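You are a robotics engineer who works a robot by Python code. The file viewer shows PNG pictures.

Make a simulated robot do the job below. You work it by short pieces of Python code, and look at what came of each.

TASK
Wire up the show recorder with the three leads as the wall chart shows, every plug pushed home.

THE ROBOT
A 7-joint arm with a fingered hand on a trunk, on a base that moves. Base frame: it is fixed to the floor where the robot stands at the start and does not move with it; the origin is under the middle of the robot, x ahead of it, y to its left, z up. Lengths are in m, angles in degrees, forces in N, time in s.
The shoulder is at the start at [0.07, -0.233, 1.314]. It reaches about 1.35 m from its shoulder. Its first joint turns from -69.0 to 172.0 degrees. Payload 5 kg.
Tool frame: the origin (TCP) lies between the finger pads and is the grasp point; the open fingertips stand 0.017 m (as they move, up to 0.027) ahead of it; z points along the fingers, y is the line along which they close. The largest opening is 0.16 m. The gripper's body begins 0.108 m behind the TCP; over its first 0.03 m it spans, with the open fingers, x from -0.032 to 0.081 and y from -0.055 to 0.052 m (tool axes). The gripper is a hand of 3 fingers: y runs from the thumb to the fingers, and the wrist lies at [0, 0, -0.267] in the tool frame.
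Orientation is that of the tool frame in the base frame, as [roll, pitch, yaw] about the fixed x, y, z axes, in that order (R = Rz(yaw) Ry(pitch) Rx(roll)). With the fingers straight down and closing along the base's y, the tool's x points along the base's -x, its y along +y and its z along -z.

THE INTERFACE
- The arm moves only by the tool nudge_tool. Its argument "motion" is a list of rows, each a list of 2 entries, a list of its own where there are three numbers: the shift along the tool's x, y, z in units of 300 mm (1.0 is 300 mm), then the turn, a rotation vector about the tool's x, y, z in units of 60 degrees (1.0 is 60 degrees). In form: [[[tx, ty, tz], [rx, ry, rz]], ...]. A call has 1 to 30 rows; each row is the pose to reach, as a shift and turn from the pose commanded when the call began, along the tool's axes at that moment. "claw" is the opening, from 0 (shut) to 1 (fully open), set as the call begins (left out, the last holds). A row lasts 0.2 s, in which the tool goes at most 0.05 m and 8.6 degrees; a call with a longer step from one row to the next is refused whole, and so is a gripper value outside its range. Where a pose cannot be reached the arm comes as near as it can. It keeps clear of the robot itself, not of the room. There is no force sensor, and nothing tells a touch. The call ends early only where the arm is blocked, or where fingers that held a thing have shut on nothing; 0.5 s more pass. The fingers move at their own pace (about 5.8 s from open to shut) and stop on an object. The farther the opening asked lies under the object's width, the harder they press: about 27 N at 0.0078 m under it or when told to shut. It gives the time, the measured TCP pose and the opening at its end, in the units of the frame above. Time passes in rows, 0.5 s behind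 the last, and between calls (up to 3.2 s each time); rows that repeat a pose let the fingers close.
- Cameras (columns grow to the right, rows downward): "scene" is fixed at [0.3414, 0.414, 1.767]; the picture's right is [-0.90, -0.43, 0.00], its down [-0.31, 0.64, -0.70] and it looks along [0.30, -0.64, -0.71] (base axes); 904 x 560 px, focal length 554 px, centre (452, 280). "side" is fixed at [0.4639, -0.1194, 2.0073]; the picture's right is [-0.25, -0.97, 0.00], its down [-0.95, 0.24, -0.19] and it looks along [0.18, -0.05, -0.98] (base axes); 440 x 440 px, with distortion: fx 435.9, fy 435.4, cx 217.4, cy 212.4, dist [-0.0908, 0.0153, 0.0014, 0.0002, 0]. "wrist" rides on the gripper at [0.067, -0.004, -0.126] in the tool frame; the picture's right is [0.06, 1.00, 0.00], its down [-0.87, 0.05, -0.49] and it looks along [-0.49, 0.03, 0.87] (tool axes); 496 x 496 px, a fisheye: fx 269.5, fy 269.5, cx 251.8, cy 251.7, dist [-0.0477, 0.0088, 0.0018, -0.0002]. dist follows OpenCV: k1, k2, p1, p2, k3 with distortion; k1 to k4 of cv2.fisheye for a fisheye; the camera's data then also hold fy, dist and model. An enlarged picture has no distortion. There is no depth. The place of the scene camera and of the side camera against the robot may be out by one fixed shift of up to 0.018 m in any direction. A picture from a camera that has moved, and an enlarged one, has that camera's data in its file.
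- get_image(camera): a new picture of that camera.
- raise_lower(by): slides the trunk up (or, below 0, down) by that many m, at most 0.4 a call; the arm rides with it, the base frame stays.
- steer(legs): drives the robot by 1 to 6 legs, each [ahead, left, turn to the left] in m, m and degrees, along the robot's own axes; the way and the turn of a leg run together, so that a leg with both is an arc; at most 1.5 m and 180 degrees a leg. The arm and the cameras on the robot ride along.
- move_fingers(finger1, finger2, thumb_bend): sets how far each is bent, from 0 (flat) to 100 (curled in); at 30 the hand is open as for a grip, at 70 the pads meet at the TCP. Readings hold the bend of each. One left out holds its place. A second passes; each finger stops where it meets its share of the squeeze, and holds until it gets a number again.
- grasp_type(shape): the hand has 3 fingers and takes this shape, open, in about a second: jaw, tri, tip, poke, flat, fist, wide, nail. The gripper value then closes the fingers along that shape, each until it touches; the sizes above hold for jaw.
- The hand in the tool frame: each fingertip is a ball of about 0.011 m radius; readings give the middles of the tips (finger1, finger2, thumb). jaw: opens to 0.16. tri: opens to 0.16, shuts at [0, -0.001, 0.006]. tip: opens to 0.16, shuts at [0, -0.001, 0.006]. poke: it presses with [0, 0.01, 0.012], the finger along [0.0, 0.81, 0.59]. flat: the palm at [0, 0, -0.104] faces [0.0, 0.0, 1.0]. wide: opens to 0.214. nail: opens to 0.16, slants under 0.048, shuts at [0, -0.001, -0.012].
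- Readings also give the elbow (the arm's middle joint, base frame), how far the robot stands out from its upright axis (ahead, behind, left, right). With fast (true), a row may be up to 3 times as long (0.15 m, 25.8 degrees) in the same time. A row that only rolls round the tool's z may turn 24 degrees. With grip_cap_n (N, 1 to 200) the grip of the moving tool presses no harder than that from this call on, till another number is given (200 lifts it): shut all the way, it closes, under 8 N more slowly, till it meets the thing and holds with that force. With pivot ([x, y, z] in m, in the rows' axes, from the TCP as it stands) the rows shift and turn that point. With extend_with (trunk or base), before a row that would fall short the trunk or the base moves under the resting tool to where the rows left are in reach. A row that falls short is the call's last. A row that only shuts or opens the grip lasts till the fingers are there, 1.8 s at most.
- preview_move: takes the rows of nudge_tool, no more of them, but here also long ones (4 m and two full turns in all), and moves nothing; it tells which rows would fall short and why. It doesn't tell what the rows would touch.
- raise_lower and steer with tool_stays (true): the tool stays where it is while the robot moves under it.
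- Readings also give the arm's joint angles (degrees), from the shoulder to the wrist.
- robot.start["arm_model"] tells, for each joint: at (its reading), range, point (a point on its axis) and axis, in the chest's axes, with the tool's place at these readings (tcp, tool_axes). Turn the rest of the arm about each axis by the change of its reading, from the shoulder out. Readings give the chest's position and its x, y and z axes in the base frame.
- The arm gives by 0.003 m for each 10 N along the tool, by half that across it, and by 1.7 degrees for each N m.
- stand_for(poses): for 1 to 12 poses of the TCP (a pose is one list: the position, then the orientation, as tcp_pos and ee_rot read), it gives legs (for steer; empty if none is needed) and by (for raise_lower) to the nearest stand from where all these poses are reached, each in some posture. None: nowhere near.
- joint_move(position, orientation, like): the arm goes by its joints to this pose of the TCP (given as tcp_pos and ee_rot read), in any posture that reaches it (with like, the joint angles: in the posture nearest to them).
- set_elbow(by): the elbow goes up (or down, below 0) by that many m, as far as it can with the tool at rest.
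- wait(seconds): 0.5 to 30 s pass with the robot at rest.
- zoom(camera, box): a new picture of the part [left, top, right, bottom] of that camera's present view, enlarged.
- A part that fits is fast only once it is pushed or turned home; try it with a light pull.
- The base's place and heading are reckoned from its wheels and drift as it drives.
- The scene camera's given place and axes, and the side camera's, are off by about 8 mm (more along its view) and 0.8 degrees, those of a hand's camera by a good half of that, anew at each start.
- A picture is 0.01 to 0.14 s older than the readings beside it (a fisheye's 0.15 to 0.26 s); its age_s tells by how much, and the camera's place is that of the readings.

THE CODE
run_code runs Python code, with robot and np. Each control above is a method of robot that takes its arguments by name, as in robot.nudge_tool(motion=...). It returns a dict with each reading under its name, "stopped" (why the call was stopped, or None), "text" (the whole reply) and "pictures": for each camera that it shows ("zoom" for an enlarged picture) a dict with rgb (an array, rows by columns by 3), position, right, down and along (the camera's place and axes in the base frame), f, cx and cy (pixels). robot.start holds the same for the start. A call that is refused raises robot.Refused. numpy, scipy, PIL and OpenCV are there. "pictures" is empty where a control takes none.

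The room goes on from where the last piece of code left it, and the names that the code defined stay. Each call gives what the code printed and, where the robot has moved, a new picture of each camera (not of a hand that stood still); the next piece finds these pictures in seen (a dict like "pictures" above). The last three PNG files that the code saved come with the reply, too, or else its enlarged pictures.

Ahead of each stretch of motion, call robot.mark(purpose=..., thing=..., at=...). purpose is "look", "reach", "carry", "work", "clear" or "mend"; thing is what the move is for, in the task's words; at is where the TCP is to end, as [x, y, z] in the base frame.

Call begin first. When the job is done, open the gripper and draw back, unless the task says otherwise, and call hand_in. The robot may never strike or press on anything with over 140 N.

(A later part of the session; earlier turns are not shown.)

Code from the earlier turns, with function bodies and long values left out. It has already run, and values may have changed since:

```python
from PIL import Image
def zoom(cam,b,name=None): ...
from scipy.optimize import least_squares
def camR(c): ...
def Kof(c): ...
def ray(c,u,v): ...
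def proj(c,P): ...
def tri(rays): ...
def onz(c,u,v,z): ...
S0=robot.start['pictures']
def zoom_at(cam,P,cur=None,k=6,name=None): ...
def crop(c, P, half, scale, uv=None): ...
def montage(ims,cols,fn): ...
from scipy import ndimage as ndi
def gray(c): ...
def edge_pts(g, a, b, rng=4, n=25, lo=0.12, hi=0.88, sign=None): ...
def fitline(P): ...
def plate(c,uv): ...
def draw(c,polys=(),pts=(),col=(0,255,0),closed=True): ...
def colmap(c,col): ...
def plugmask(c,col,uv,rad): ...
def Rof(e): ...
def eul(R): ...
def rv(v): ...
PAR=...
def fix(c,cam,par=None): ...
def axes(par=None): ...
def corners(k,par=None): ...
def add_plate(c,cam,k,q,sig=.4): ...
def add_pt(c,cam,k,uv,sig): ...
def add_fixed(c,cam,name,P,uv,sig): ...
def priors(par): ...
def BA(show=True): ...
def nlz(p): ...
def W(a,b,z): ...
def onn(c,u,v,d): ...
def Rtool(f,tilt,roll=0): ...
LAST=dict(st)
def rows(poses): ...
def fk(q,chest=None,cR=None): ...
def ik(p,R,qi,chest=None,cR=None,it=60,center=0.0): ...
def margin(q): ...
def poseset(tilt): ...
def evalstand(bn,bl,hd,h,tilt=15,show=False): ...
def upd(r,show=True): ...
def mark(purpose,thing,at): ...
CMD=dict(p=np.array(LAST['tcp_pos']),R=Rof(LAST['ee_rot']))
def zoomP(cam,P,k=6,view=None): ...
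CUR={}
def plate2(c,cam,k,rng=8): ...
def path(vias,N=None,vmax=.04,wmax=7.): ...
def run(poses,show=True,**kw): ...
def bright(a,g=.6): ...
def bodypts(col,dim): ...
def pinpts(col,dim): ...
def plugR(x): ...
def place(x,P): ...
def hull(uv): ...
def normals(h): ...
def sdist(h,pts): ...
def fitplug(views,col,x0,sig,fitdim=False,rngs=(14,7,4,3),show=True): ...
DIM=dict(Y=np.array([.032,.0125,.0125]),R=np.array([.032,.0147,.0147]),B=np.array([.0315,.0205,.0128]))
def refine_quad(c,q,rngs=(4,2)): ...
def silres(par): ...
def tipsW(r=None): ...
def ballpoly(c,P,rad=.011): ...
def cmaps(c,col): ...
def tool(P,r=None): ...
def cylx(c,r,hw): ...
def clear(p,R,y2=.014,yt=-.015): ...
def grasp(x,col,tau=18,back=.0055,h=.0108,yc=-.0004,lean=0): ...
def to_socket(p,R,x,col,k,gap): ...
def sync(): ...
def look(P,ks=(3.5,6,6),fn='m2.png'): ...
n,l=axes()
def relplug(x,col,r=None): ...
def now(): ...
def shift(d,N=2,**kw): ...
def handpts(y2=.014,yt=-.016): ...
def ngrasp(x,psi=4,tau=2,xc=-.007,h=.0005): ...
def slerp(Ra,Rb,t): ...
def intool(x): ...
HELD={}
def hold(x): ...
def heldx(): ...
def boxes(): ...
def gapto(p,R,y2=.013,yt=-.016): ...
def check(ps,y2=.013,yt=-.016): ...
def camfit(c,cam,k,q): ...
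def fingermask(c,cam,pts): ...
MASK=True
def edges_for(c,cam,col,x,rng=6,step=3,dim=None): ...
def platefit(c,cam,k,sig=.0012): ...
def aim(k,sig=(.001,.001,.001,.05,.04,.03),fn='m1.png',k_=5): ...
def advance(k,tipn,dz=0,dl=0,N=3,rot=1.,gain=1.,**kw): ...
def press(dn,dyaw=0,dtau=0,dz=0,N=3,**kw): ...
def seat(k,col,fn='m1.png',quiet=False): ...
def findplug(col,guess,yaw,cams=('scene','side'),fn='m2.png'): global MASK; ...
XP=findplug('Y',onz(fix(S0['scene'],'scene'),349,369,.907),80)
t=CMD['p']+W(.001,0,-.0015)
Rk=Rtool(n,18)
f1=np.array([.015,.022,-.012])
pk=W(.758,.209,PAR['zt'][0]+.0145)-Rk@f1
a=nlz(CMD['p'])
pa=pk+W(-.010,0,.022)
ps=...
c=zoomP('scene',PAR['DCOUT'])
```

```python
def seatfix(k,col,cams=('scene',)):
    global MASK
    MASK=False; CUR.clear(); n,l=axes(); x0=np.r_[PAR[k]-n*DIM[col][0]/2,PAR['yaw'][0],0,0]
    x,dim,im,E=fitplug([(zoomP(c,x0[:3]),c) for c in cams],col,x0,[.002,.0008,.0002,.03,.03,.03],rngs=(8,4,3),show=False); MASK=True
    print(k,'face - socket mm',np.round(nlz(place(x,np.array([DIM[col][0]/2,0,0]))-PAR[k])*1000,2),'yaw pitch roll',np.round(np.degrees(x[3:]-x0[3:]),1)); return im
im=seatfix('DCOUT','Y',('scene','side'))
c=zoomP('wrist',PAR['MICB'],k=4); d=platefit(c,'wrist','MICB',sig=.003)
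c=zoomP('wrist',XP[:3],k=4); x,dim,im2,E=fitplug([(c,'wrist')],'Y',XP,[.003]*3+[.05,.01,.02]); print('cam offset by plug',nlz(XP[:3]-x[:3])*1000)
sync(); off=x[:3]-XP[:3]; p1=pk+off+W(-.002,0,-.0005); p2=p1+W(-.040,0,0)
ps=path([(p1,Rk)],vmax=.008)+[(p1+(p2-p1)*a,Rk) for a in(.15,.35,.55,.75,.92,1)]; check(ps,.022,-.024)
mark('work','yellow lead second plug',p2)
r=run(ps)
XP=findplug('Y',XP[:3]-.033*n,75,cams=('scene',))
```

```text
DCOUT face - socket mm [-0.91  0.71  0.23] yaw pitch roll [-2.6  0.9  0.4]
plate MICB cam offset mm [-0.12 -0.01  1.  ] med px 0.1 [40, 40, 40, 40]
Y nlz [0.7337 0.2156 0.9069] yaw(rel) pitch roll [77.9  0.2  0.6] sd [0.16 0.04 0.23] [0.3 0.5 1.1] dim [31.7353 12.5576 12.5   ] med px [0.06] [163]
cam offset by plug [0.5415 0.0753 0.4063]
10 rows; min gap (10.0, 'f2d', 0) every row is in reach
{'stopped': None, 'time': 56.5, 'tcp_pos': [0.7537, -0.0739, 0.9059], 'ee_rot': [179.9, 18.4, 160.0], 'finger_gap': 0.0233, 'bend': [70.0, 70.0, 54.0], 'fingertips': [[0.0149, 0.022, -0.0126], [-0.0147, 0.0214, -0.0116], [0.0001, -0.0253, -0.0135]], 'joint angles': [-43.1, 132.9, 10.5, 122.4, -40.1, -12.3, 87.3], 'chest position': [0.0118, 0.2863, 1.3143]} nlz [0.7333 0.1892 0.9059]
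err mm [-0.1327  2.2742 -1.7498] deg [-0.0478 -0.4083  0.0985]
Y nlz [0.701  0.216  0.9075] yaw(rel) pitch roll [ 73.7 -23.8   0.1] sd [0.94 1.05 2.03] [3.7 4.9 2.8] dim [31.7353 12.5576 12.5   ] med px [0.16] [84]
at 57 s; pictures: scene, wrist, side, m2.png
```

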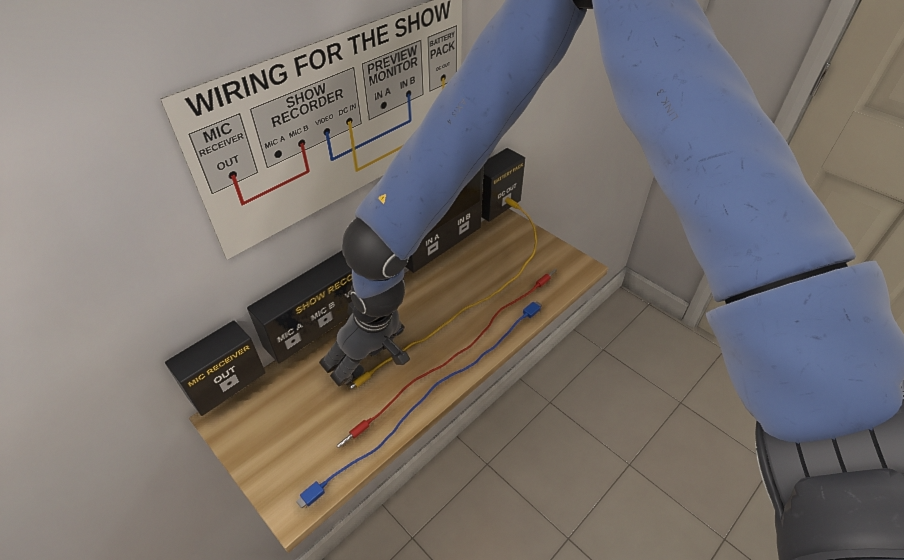

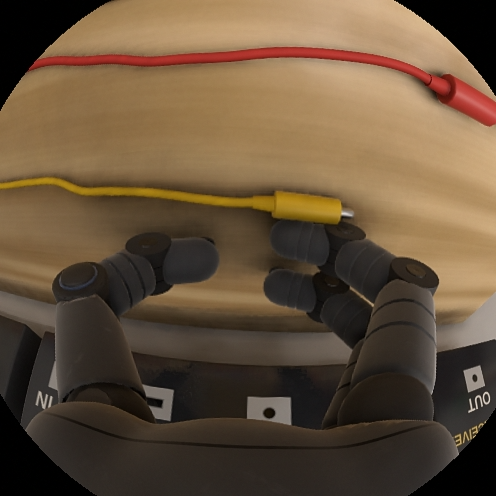

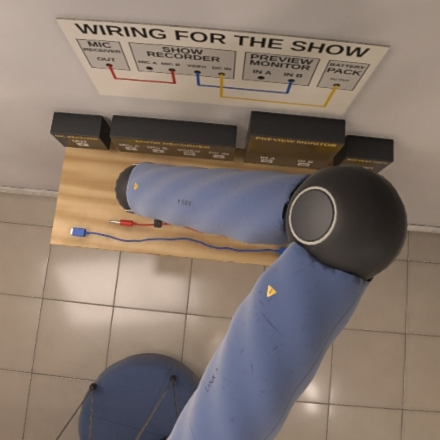

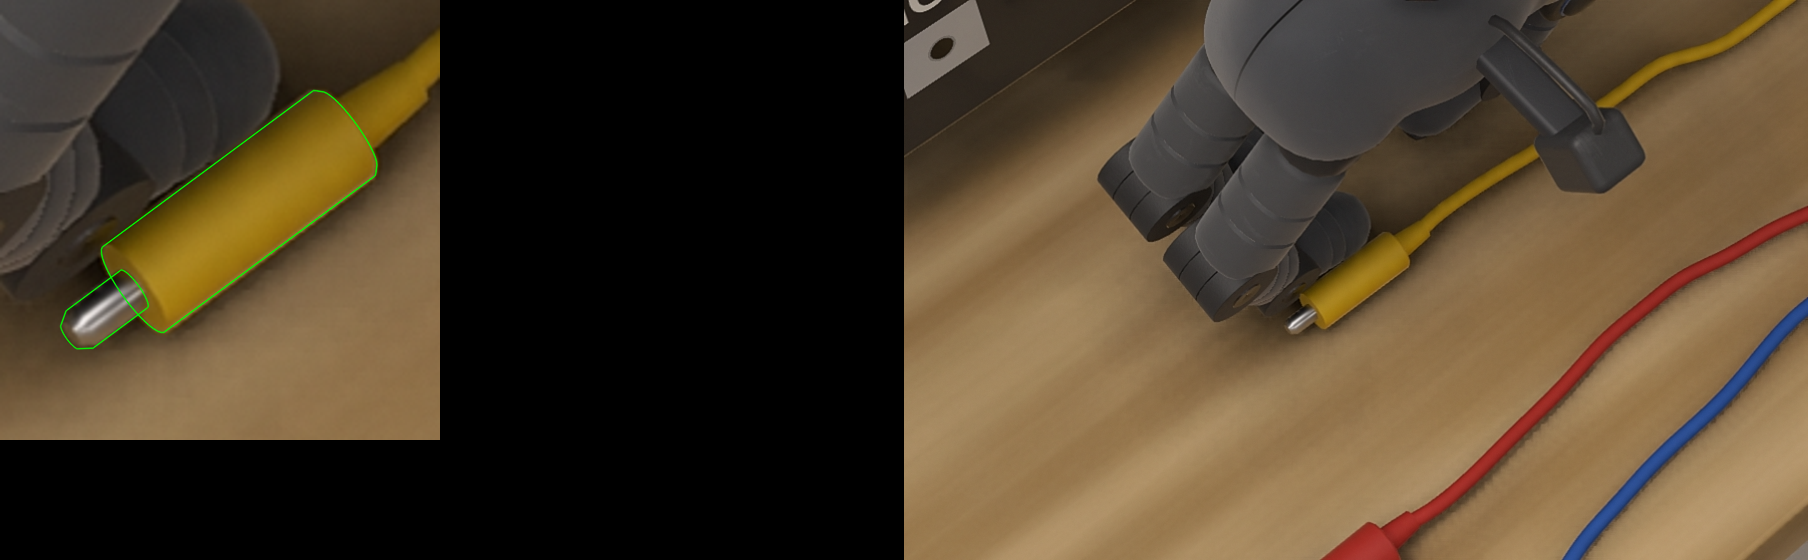

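```python
def lying(col,x0,cams=('wrist',),sig=(.005,.005,.0008,.15,.01,.02),fn='m2.png',rngs=(18,10,5,3)):
    now(); V=[(zoomP(c,x0[:3],k=3.5 if c=='wrist' else 6),c) for c in cams]
    x,dim,im,E=fitplug(V,col,np.r_[x0[:2],PAR['zt'][0]+DIM[col][2]/2,x0[3],0,0],sig,rngs=rngs); intool(x)
    montage(im+[bright(V[0][0]['rgb'],.75)],3,fn); return x
XP[3]=PAR['yaw'][0]+np.radians(88); XP=lying('Y',XP,('wrist','scene'))
G=dict(psi=5,tau=2,xc=-.0082)
p,R=ngrasp(XP,**G); sync(); p0=CMD['p'].copy(); R0=CMD['R']
ps=path([(p0+W(.001,0,.024),slerp(R0,R,.1)),(p+W(.004,0,.034),slerp(R0,R,.7)),(p+[0,0,.019],R)],vmax=.02); check(ps,.022,-.024)
mark('reach','yellow lead second plug',p)
r=run(ps); XP=lying('Y',XP); print(gapto(*ngrasp(XP,**G),.022,-.024))
```

```text
Y nlz [0.6993 0.2164 0.9068] yaw(rel) pitch roll [88.2  0.1 -0. ] sd [0.19 0.05 0.22] [0.5 0.6 1.1] dim [31.7353 12.5576 12.5   ] med px [0.22, 0.98] [91, 6]
plug centre in tool mm [ 32.1  27.8 -11.6] psi -88.1 tau 0.5 roll 18.3
22 rows; min gap (15.6, 'thm', 21) every row is in reach
{'stopped': None, 'time': 61.5, 'tcp_pos': [0.7271, -0.0443, 0.9203], 'ee_rot': [179.9, 2.1, -107.1], 'finger_gap': 0.0233, 'bend': [70.0, 70.0, 54.0], 'fingertips': [[0.0149, 0.022, -0.0126], [-0.0147, 0.0214, -0.0116], [0.0001, -0.0253, -0.0135]], 'joint angles': [-42.5, 133.0, 12.9, 116.7, -41.7, 12.0, -8.1], 'chest position': [0.0118, 0.2863, 1.3145]} nlz [0.6982 0.2079 0.9203]
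err mm [-1.0571 -0.5551 -0.0335] deg [ 0.1248  0.0663 -0.2097]
Y nlz [0.7009 0.2172 0.9065] yaw(rel) pitch roll [90.2  2.3  0.1] sd [0.09 0.26 0.45] [0.1 1.  1.2] dim [31.7353 12.5576 12.5   ] med px [0.18] [131]
plug centre in tool mm [-8.1 -3.6 14.9] psi 2.8 tau -0.3 roll -0.1
(13.2, 'thm')
at 61 s; pictures: scene, wrist, side, m2.png
```

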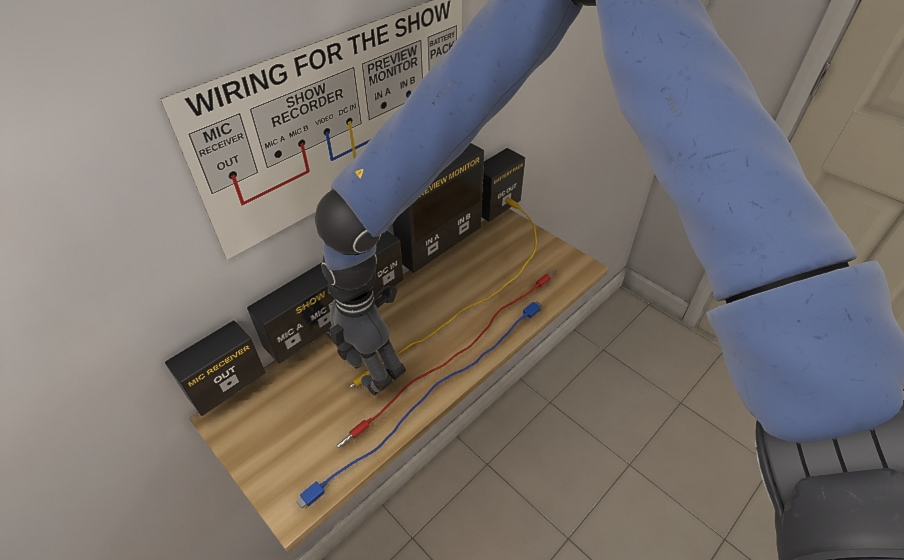

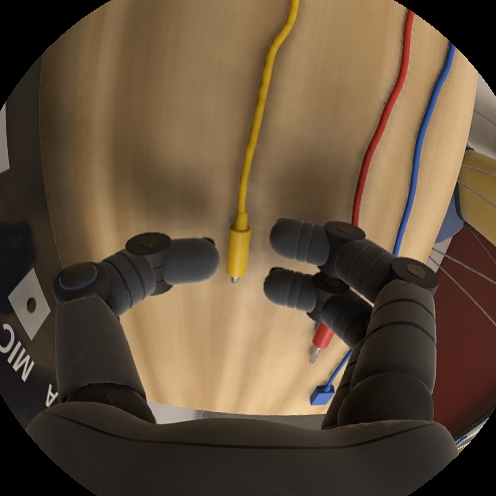

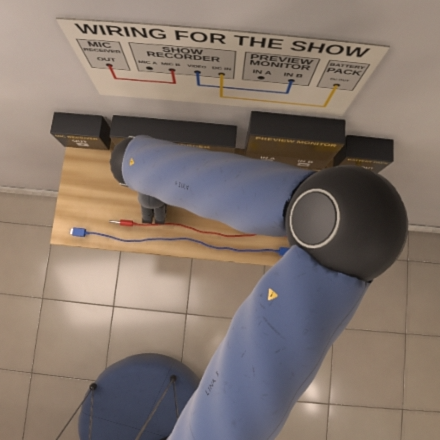

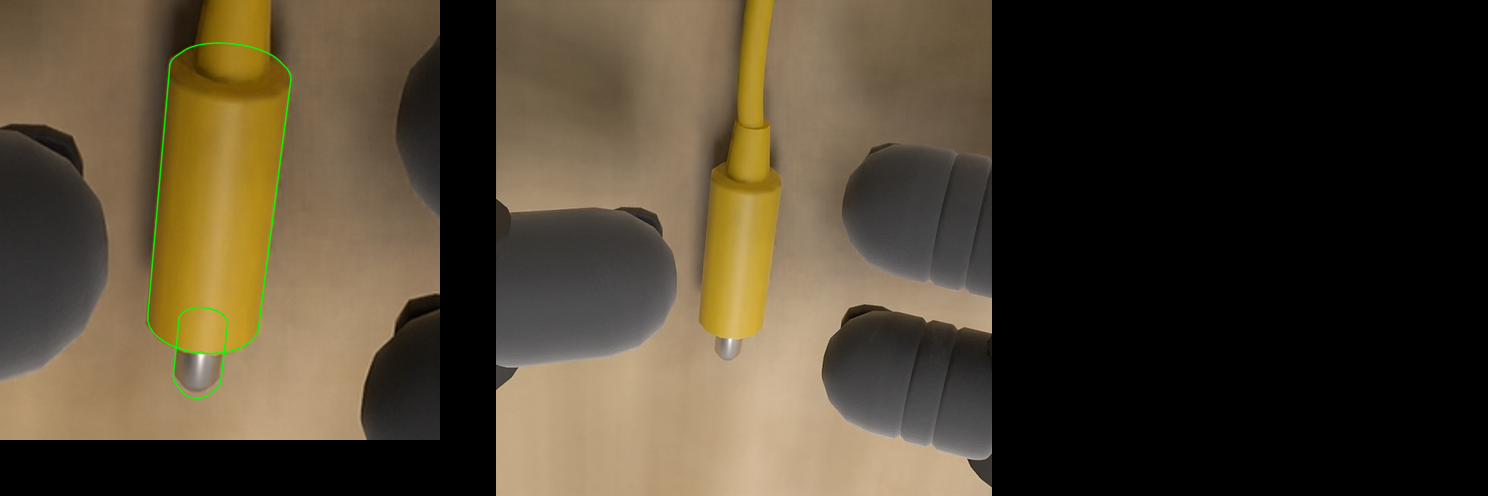

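```python
def descend(x,col,h=-.0008,**G):
    p,R=ngrasp(x,h=h,**G); p[2]+=x[2]-PAR['zt'][0]-DIM[col][2]/2; sync(); r=run(path([(p+[0,0,.008],R),(p,R)],vmax=.007)); return p,R
p,R=descend(XP,'Y',**G); XP=lying('Y',XP,sig=(.005,.005,.0015,.15,.005,.02))
```

```text
{'stopped': None, 'time': 62.5, 'tcp_pos': [0.7314, -0.0437, 0.8995], 'ee_rot': [179.9, 1.9, -105.3], 'finger_gap': 0.0233, 'bend': [70.0, 70.0, 54.0], 'fingertips': [[0.0149, 0.022, -0.0126], [-0.0147, 0.0214, -0.0116], [0.0001, -0.0253, -0.0135]], 'joint angles': [-45.2, 133.5, 13.1, 115.6, -40.4, 11.0, -10.0], 'chest position': [0.0121, 0.2863, 1.3145]} nlz [0.702  0.2099 0.8995]
err mm [0.8698 0.6772 0.0157] deg [-0.0706  0.1225 -0.4676]
Y nlz [0.7024 0.2158 0.9064] yaw(rel) pitch roll [89.9 -0.  -0.1] sd [0.06 0.2  0.27] [0.1 0.3 1.2] dim [31.7353 12.5576 12.5   ] med px [0.2] [139]
plug centre in tool mm [-7.4  0.6 -5.8] psi 4.9 tau 1.8 roll -0.3
at 63 s; pictures: scene, wrist, side, m2.png
```

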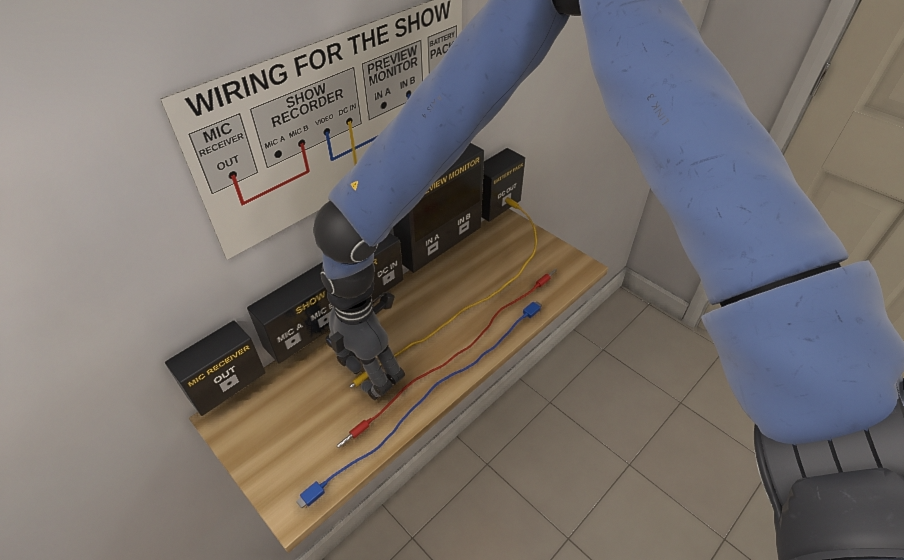

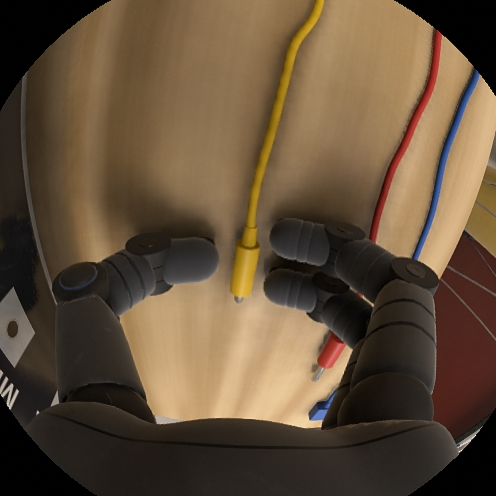

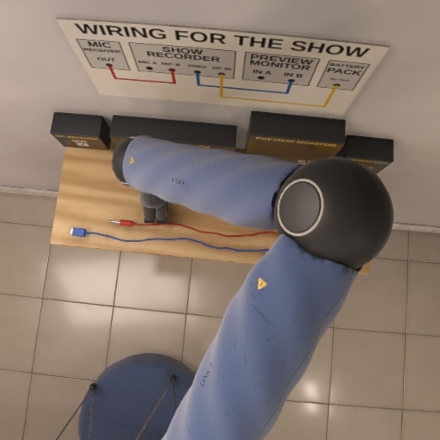

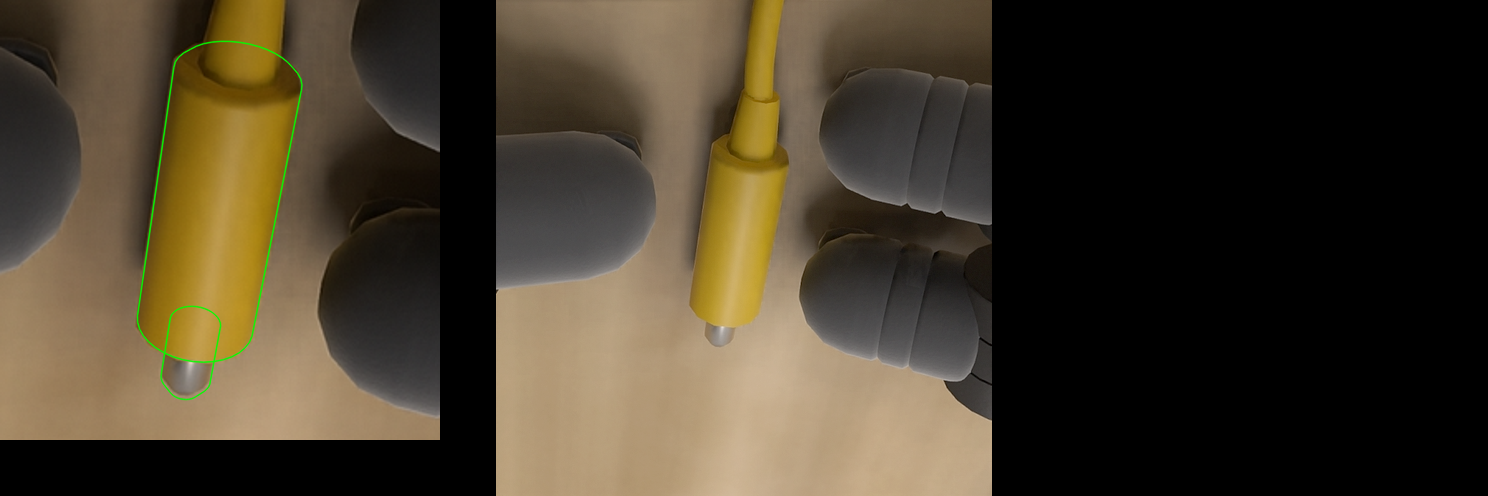

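```python
def grip(x,col,want,thing,k,N=4,cap=18):
    d=Rof(LAST['ee_rot'])@(tool(x[:3])-np.array(want)); print('shift mm',nlz(d)*1000)
    r=run([(CMD['p']+d,CMD['R'])]*N,claw=0,grip_cap_n=8)
    mark('carry',thing,PAR[k]-.05*axes()[0])
    r=shift([0,0,.022],N=4,claw=0,grip_cap_n=cap)
    now(); HELD.update(col=col,c=np.array(want)+[0,0,.002],R=rv(np.radians([0,0,4]))@np.diag([-1,1,-1.]))
    return inhand()
def inhand(sig=(.002,.002,.0015,.1,.05,.02),cams=(0,)):
    now(); x=heldx(); V=look(x[:3],fn='m1.png'); x,dim,im,E=fitplug([V[i] for i in cams],HELD['col'],x,sig); intool(x); hold(x); montage(im,3,'m2.png'); return x
x=grip(XP,'Y',(-.0088,-.0012,-.0068),'yellow lead second plug','DCIN')
```

```text
shift mm [-1.718  -1.5481 -1.0733]
{'stopped': None, 'time': 63.8, 'tcp_pos': [0.7287, -0.0453, 0.8979], 'ee_rot': [179.9, 1.9, -105.3], 'finger_gap': 0.0086, 'bend': [73.0, 73.0, 58.0], 'fingertips': [[0.0155, 0.0126, -0.0128], [-0.0155, 0.013, -0.0121], [0.0002, -0.0165, -0.0136]], 'joint angles': [-45.1, 133.3, 13.0, 115.8, -40.4, 10.8, -10.0], 'chest position': [0.0117, 0.2864, 1.3144]} nlz [0.7    0.2075 0.8979]
err mm [ 0.6007 -0.204  -0.511 ] deg [-0.0706  0.1225 -0.4676]
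{'stopped': None, 'time': 65.1, 'tcp_pos': [0.7286, -0.046, 0.9205], 'ee_rot': [179.9, 1.9, -105.3], 'finger_gap': 0.0044, 'bend': [74.0, 73.0, 59.0], 'fingertips': [[0.015, 0.0119, -0.0118], [-0.0148, 0.0121, -0.0105], [0.0001, -0.0159, -0.013]], 'joint angles': [-42.6, 133.3, 12.7, 116.4, -41.6, 12.2, -9.9], 'chest position': [0.0118, 0.2863, 1.3145]} nlz [0.7002 0.2068 0.9205]
err mm [ 0.747  -0.8958  0.089 ] deg [-0.0706  0.1225 -0.4676]
Y nlz [0.7015 0.2174 0.9283] yaw(rel) pitch roll [88.3  2.   0. ] sd [0.11 0.43 0.67] [0.2 1.2 1.2] dim [31.7353 12.5576 12.5   ] med px [0.26] [62]
plug centre in tool mm [-9.4 -1.5 -5.8] psi 6.6 tau -0.2 roll -0.2
at 65 s; pictures: scene, wrist, side, m1.png, m2.png
```

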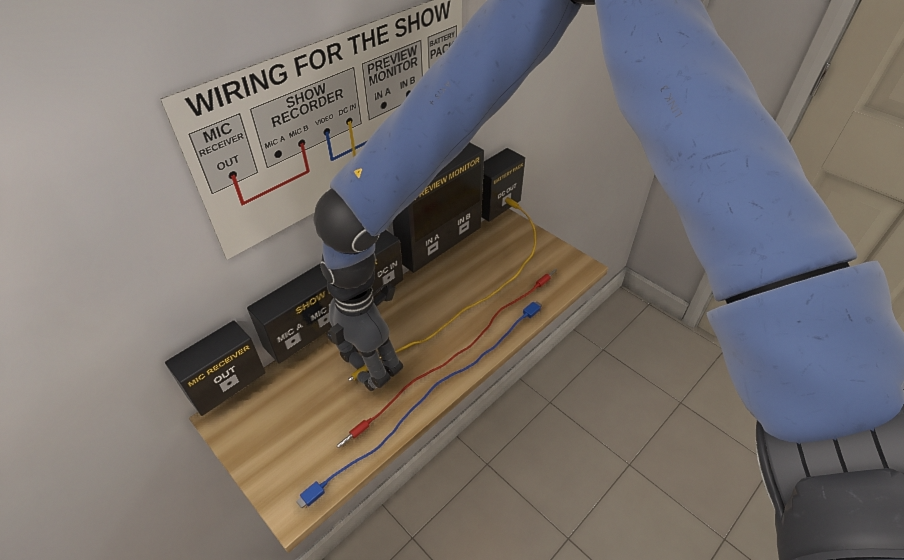

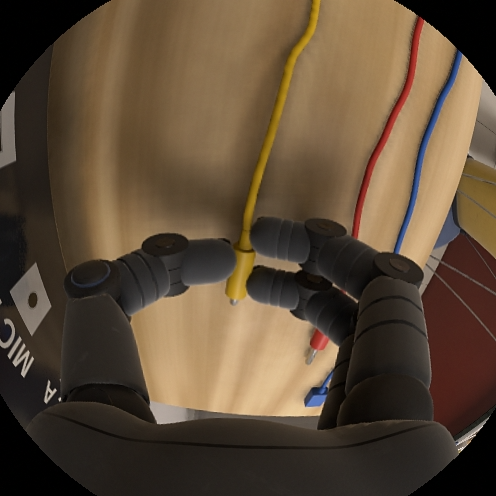

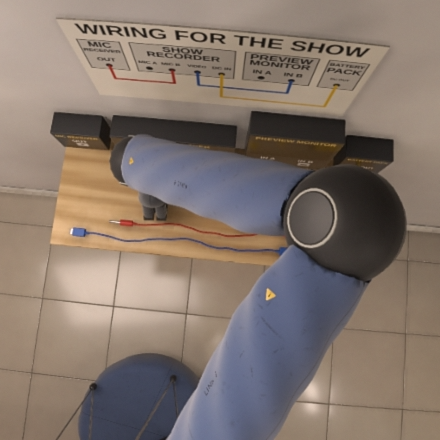

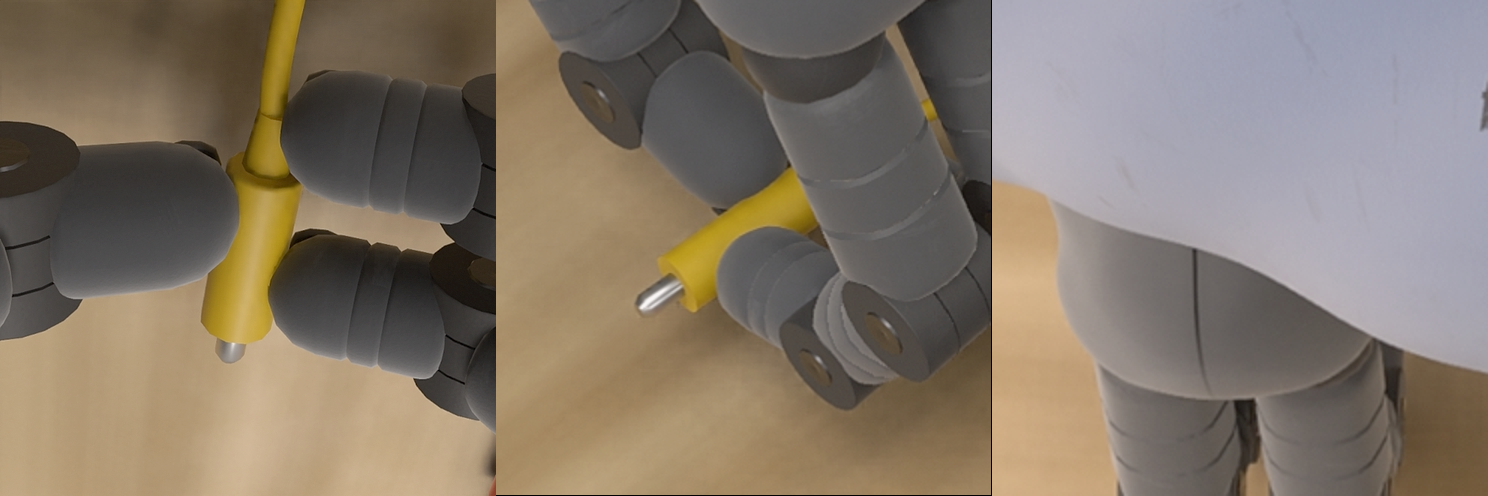

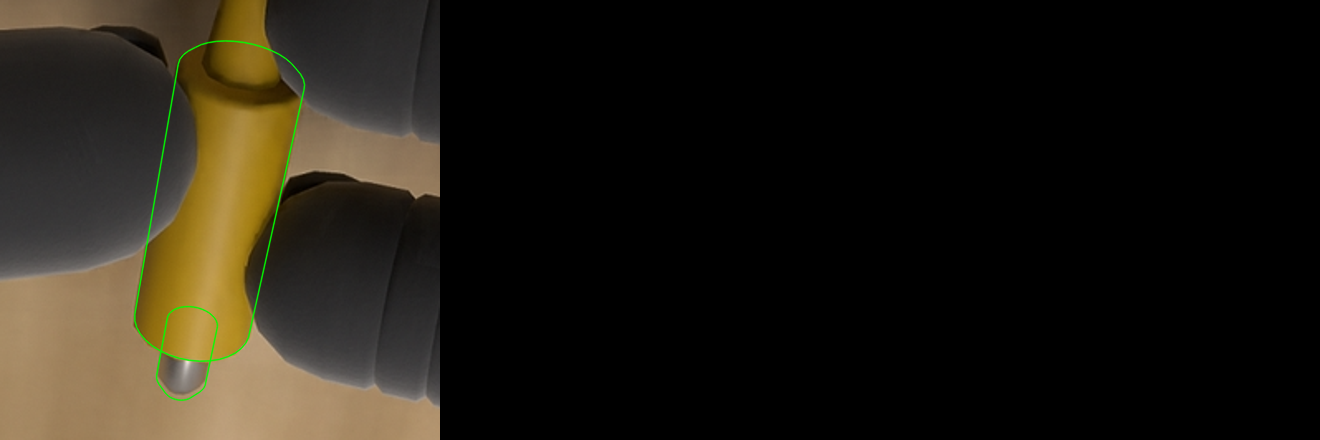

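```python
x=inhand(cams=(0,1))
def carry(k,vias,gap,vmax=.025):
    col=HELD['col']; now(); sync(); x=heldx(); p,R=to_socket(CMD['p'],CMD['R'],x,col,k,gap); print('gap when home',gapto(*to_socket(CMD['p'],CMD['R'],x,col,k,0)))
    ps=path([(W(*v[:3]),slerp(CMD['R'],R,v[3])) for v in vias]+[(p,R)],vmax=vmax,wmax=6.8); check(ps); return ps
ps=carry('DCIN',[(.715,.14,.968,.55)],.019)
r=run(ps); xw=aim('DCIN')
```

```text
Y nlz [0.7015 0.2166 0.9294] yaw(rel) pitch roll [88.5  0.7  0.1] sd [0.06 0.1  0.12] [0.2 0.5 1.2] dim [31.7353 12.5576 12.5   ] med px [0.31, 0.3] [61, 35]
plug centre in tool mm [-8.7 -1.4 -6.9] psi 6.4 tau 1.1 roll -0.1
gap when home (-1.2, 'thm')
18 rows; min gap (12.5, 'thm', 6) every row is in reach
{'stopped': None, 'time': 69.1, 'tcp_pos': [0.7322, -0.2016, 0.9753], 'ee_rot': [179.9, 1.2, 166.7], 'finger_gap': 0.0044, 'bend': [74.0, 73.0, 59.0], 'fingertips': [[0.015, 0.0119, -0.0118], [-0.0148, 0.0121, -0.0105], [0.0001, -0.0159, -0.013]], 'joint angles': [-29.0, 119.2, 8.2, 110.4, -58.3, 14.3, 59.0], 'chest position': [0.0122, 0.2858, 1.314]} nlz [0.7569 0.0619 0.9753]
err mm [ 1.1487  0.0582 -3.0393] deg [ 0.0333 -0.079   0.3499]
Y nlz [0.7656 0.0607 0.9828] yaw(rel) pitch roll [0.1 1.  0. ] sd [0.28 0.07 0.4 ] [0.1 0.9 1.7] dim [31.7353 12.5576 12.5   ] med px [0.27] [95]
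plug centre in tool mm [-9.2 -1.6 -6.1] psi 6.7 tau 0.2 roll -0.3
plate DCIN cam offset mm [-1.94  0.58  2.01] med px 0.08 [40, 40, 31, 40]
tip - socket (n,l,z) mm [-10.25   0.04  -0.21] face [-19.75   0.02  -0.37]
at 69 s; pictures: scene, wrist, side, m2.png, m1.png
```

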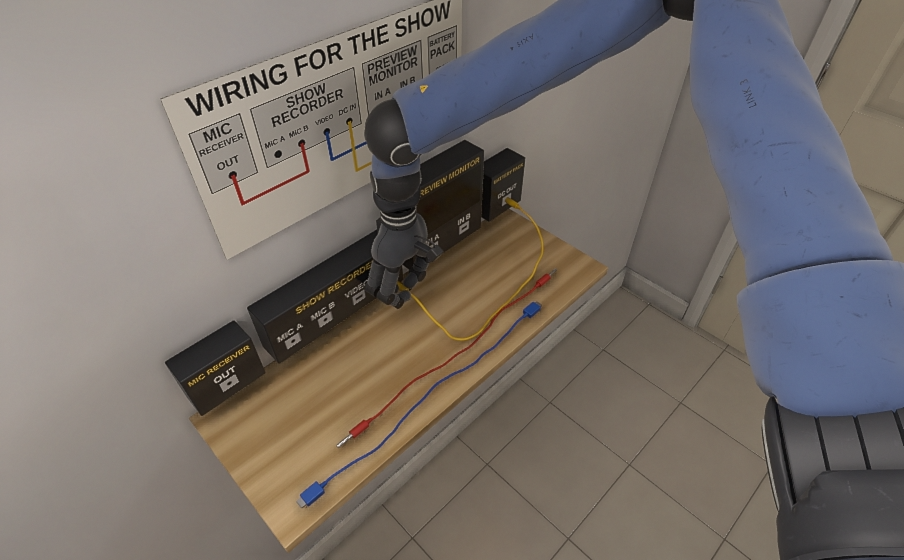

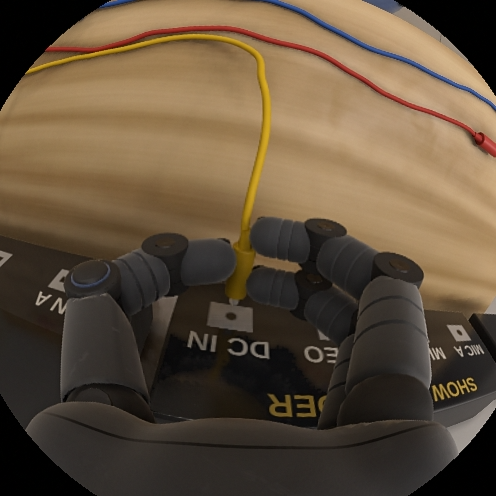

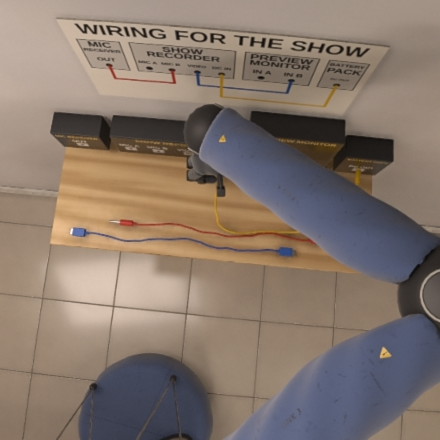

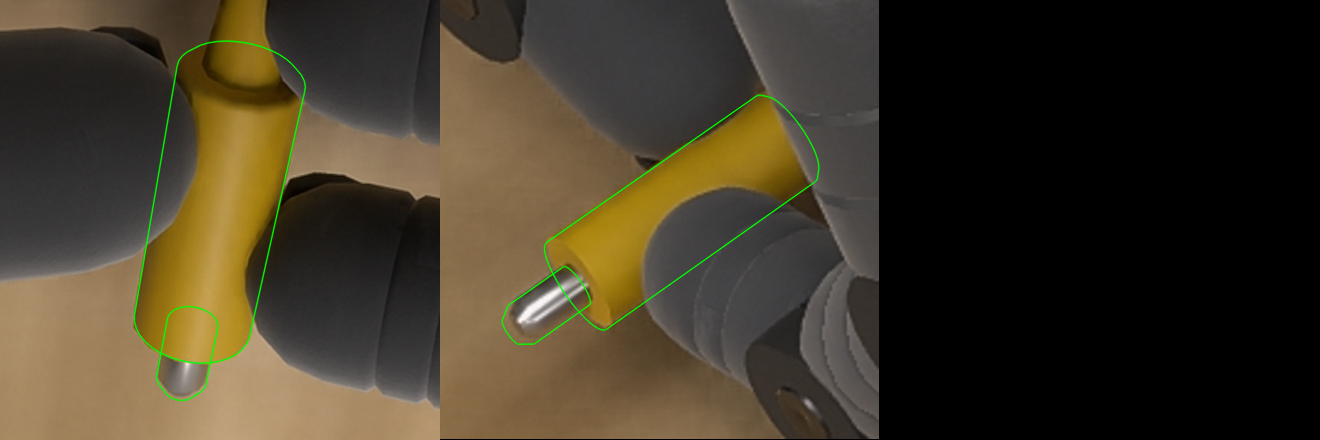

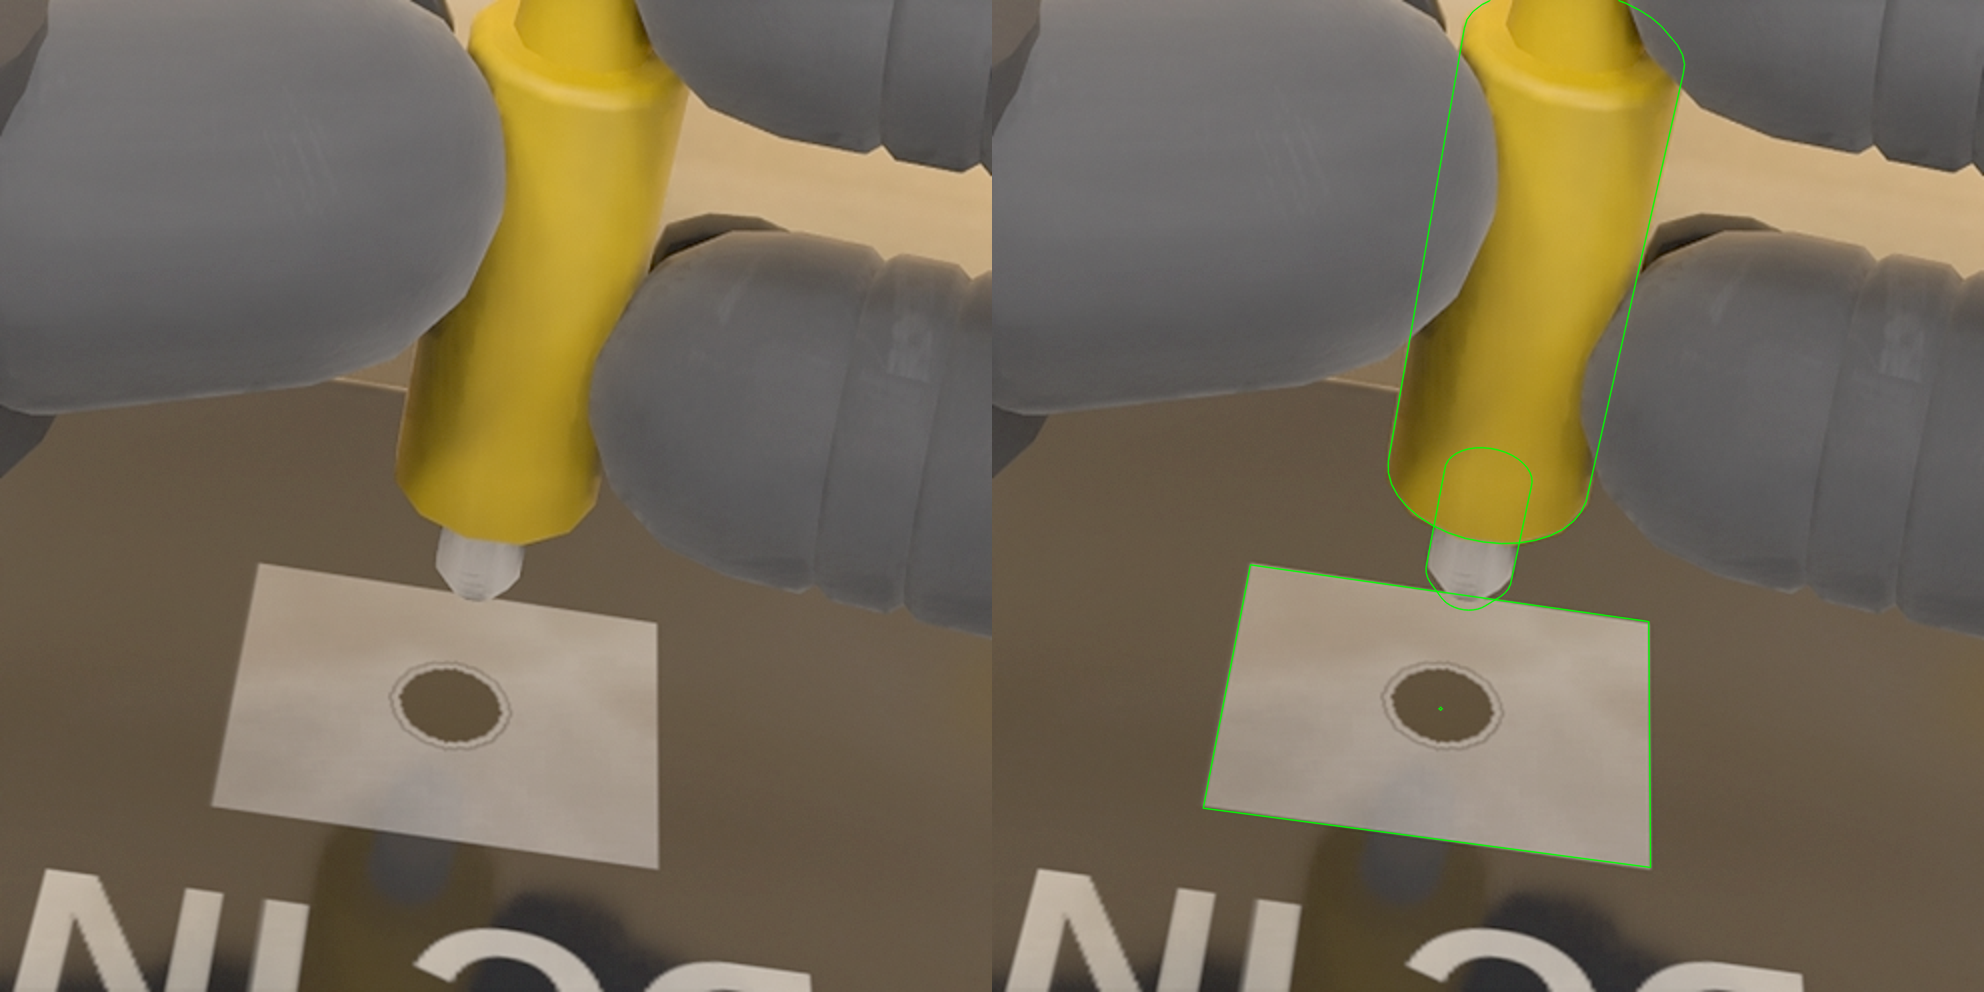

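```python
mark('work','yellow lead plug into DC IN',PAR['DCIN']-.025*n)
r=advance('DCIN',-.0012,dz=.0004,N=4,rot=0); xw=aim('DCIN')
```

```text
{'stopped': None, 'time': 70.1, 'tcp_pos': [0.7387, -0.2045, 0.9766], 'ee_rot': [180.0, 1.2, 166.7], 'finger_gap': 0.0044, 'bend': [74.0, 73.0, 59.0], 'fingertips': [[0.015, 0.0119, -0.0118], [-0.0148, 0.0121, -0.0105], [0.0001, -0.0159, -0.013]], 'joint angles': [-29.7, 119.6, 8.5, 109.2, -58.1, 14.9, 58.3], 'chest position': [0.012, 0.2862, 1.314]} nlz [0.764  0.0614 0.9766]
err mm [-0.8022 -0.3926 -2.3536] deg [-0.0639 -0.0557  0.3479]
Y nlz [0.7727 0.0611 0.984 ] yaw(rel) pitch roll [ 0.1  1.1 -0.4] sd [0.23 0.06 0.35] [0.1 0.7 1.8] dim [31.7353 12.5576 12.5   ] med px [0.26] [102]
plug centre in tool mm [-9.2 -1.6 -6.1] psi 6.7 tau -0.1 roll -0.6
plate DCIN cam offset mm [-6.   -1.96  7.29] med px 0.09 [40, 40, 12, 34]
tip - socket (n,l,z) mm [-7.25 -2.08  6.35] face [-16.75  -2.11   6.17]
at 70 s; pictures: scene, wrist, side, m1.png
```

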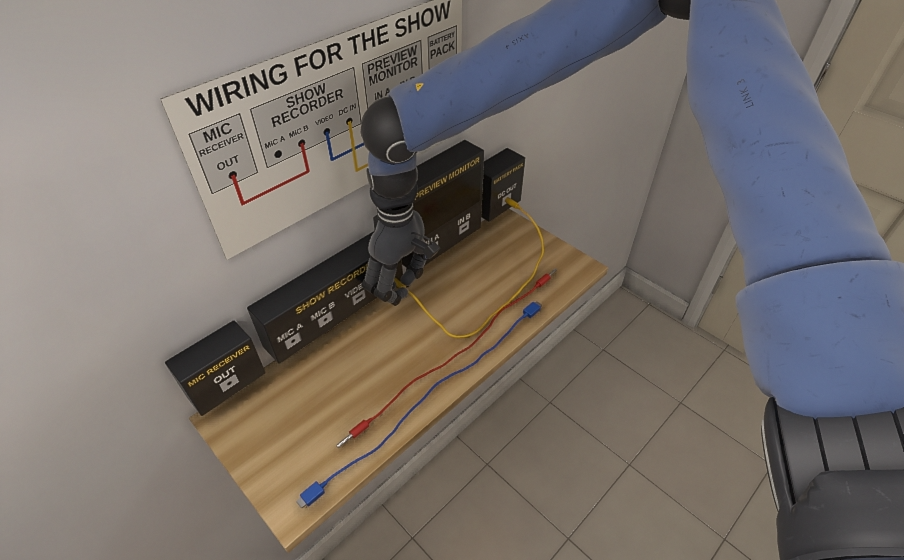

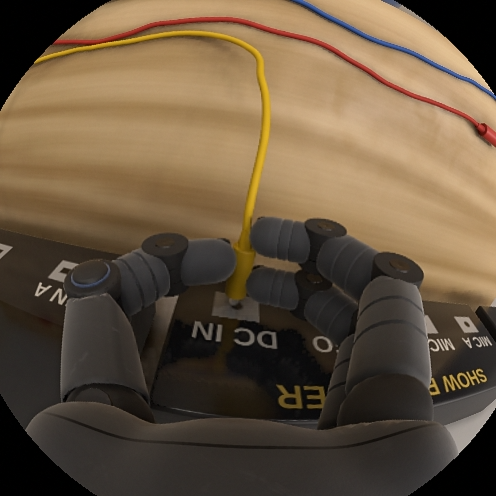

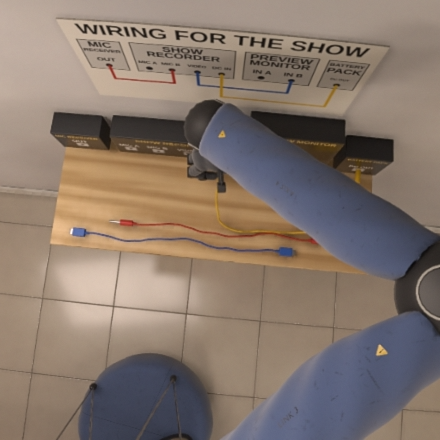

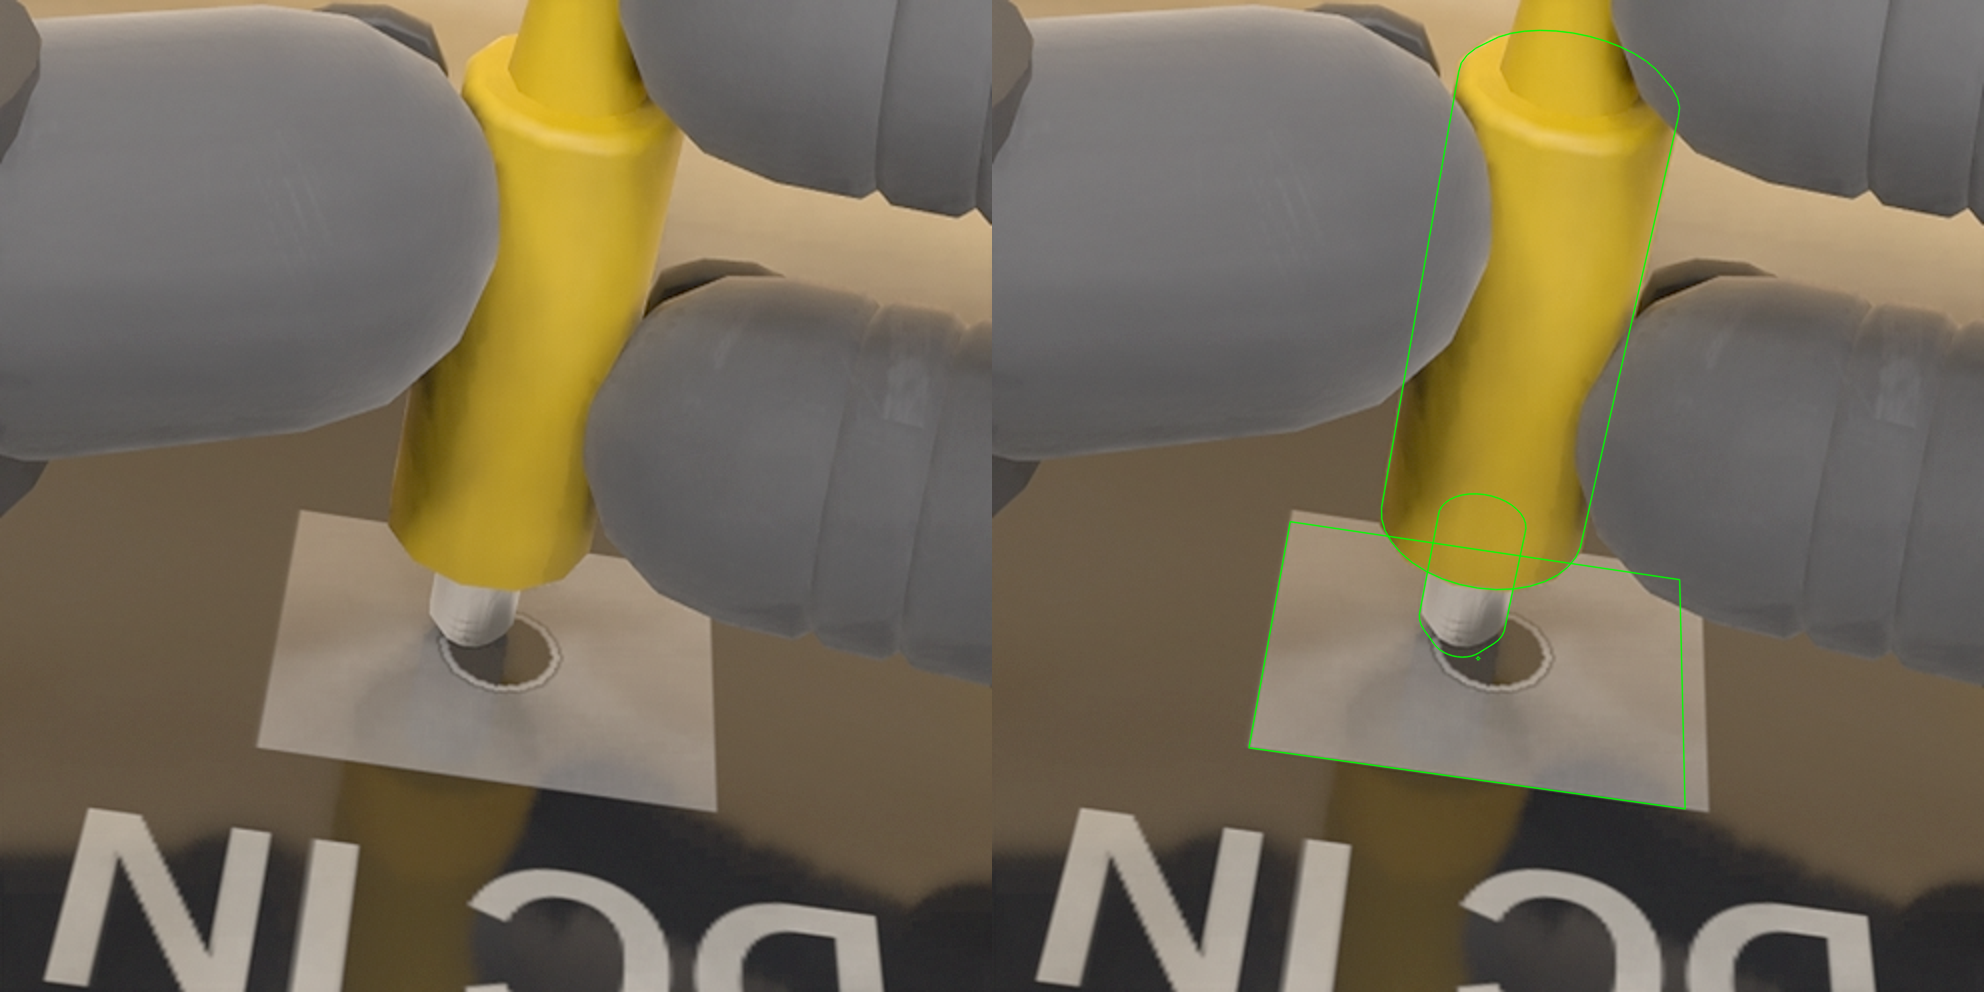

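```python
def platefit(c,cam,k,sig=.0012):
    g=gray(c); fc0=fix(c,cam); Rc=camR(fc0)
    def cam_(d): f=dict(fc0); f['position']=fc0['position']+d; return f
    def keepf(e):
        keep=fingermask(c,cam,e)
        if HELD.get('col'): keep&=sdist(hull(proj(fc0,place(heldx(),np.r_[bodypts(HELD['col'],DIM[HELD['col']]),pinpts(HELD['col'],DIM[HELD['col']])]))),e)>4
        return keep
    q=proj(fc0,corners(k)); nr=normals(q); t=np.linspace(.05,.95,30)[:,None]
    P=np.concatenate([q[i]+(q[(i+1)%4]-q[i])*t for i in range(4)]); Nn=np.repeat(nr,30,0); kp=keepf(P); P,Nn=P[kp],Nn[kp]; gs=ndi.gaussian_filter(g,1); best=(-1e9,)
    for du in range(-26,27):
        for dv in range(-26,27):
            a=P+[du,dv]-2*Nn-.5; b=P+[du,dv]+2*Nn-.5
            sc=np.clip(ndi.map_coordinates(gs,[a[:,1],a[:,0]],order=1,mode='nearest')-ndi.map_coordinates(gs,[b[:,1],b[:,0]],order=1,mode='nearest'),-15,25).sum()
            if sc>best[0]: best=(sc,du,dv)
    dep=(PAR[k]-fc0['position'])@Rc[2]; d=-(best[1]*Rc[0]+best[2]*Rc[1])*dep/c['f']
    for rg in(4,3,2):
        q=proj(cam_(d),corners(k)); E=[]
        for i in range(4):
            a,b=q[i],q[(i+1)%4]; t=b-a; nr=np.array([t[1],-t[0]]); sg=-1 if nr@(a-q.mean(0))>0 else 1
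            e=edge_pts(g,a,b,rg,n=40,lo=.05,hi=.95,sign=sg); E.append(e[keepf(e)])
        def res(d):
            q=proj(cam_(d),corners(k)); nr=normals(q)
            return np.concatenate([(E[i]-q[i])@nr[i] for i in range(4)]+[np.tile(d/sig/4,16)])
        s=least_squares(res,d,x_scale=.001,loss='cauchy',f_scale=.8); d=s.x
    print('plate',k,'cam offset mm',np.round(nlz(d)*1000,2),'med px',round(float(np.median(np.abs(s.fun[:-48]))),2),[len(e) for e in E])
    return d
xw=aim('DCIN')
```

```text
Y nlz [0.7727 0.0611 0.984 ] yaw(rel) pitch roll [ 0.1  1.1 -0.7] sd [0.23 0.06 0.35] [0.1 0.7 1.8] dim [31.7353 12.5576 12.5   ] med px [0.25] [102]
plug centre in tool mm [-9.2 -1.6 -6.1] psi 6.8 tau -0.0 roll -0.9
plate DCIN cam offset mm [ 0.22 -2.06  1.08] med px 0.05 [40, 40, 9, 31]
tip - socket (n,l,z) mm [-1.05 -2.2   0.16] face [-10.55  -2.23  -0.02]
at 70 s; pictures: m1.png
```

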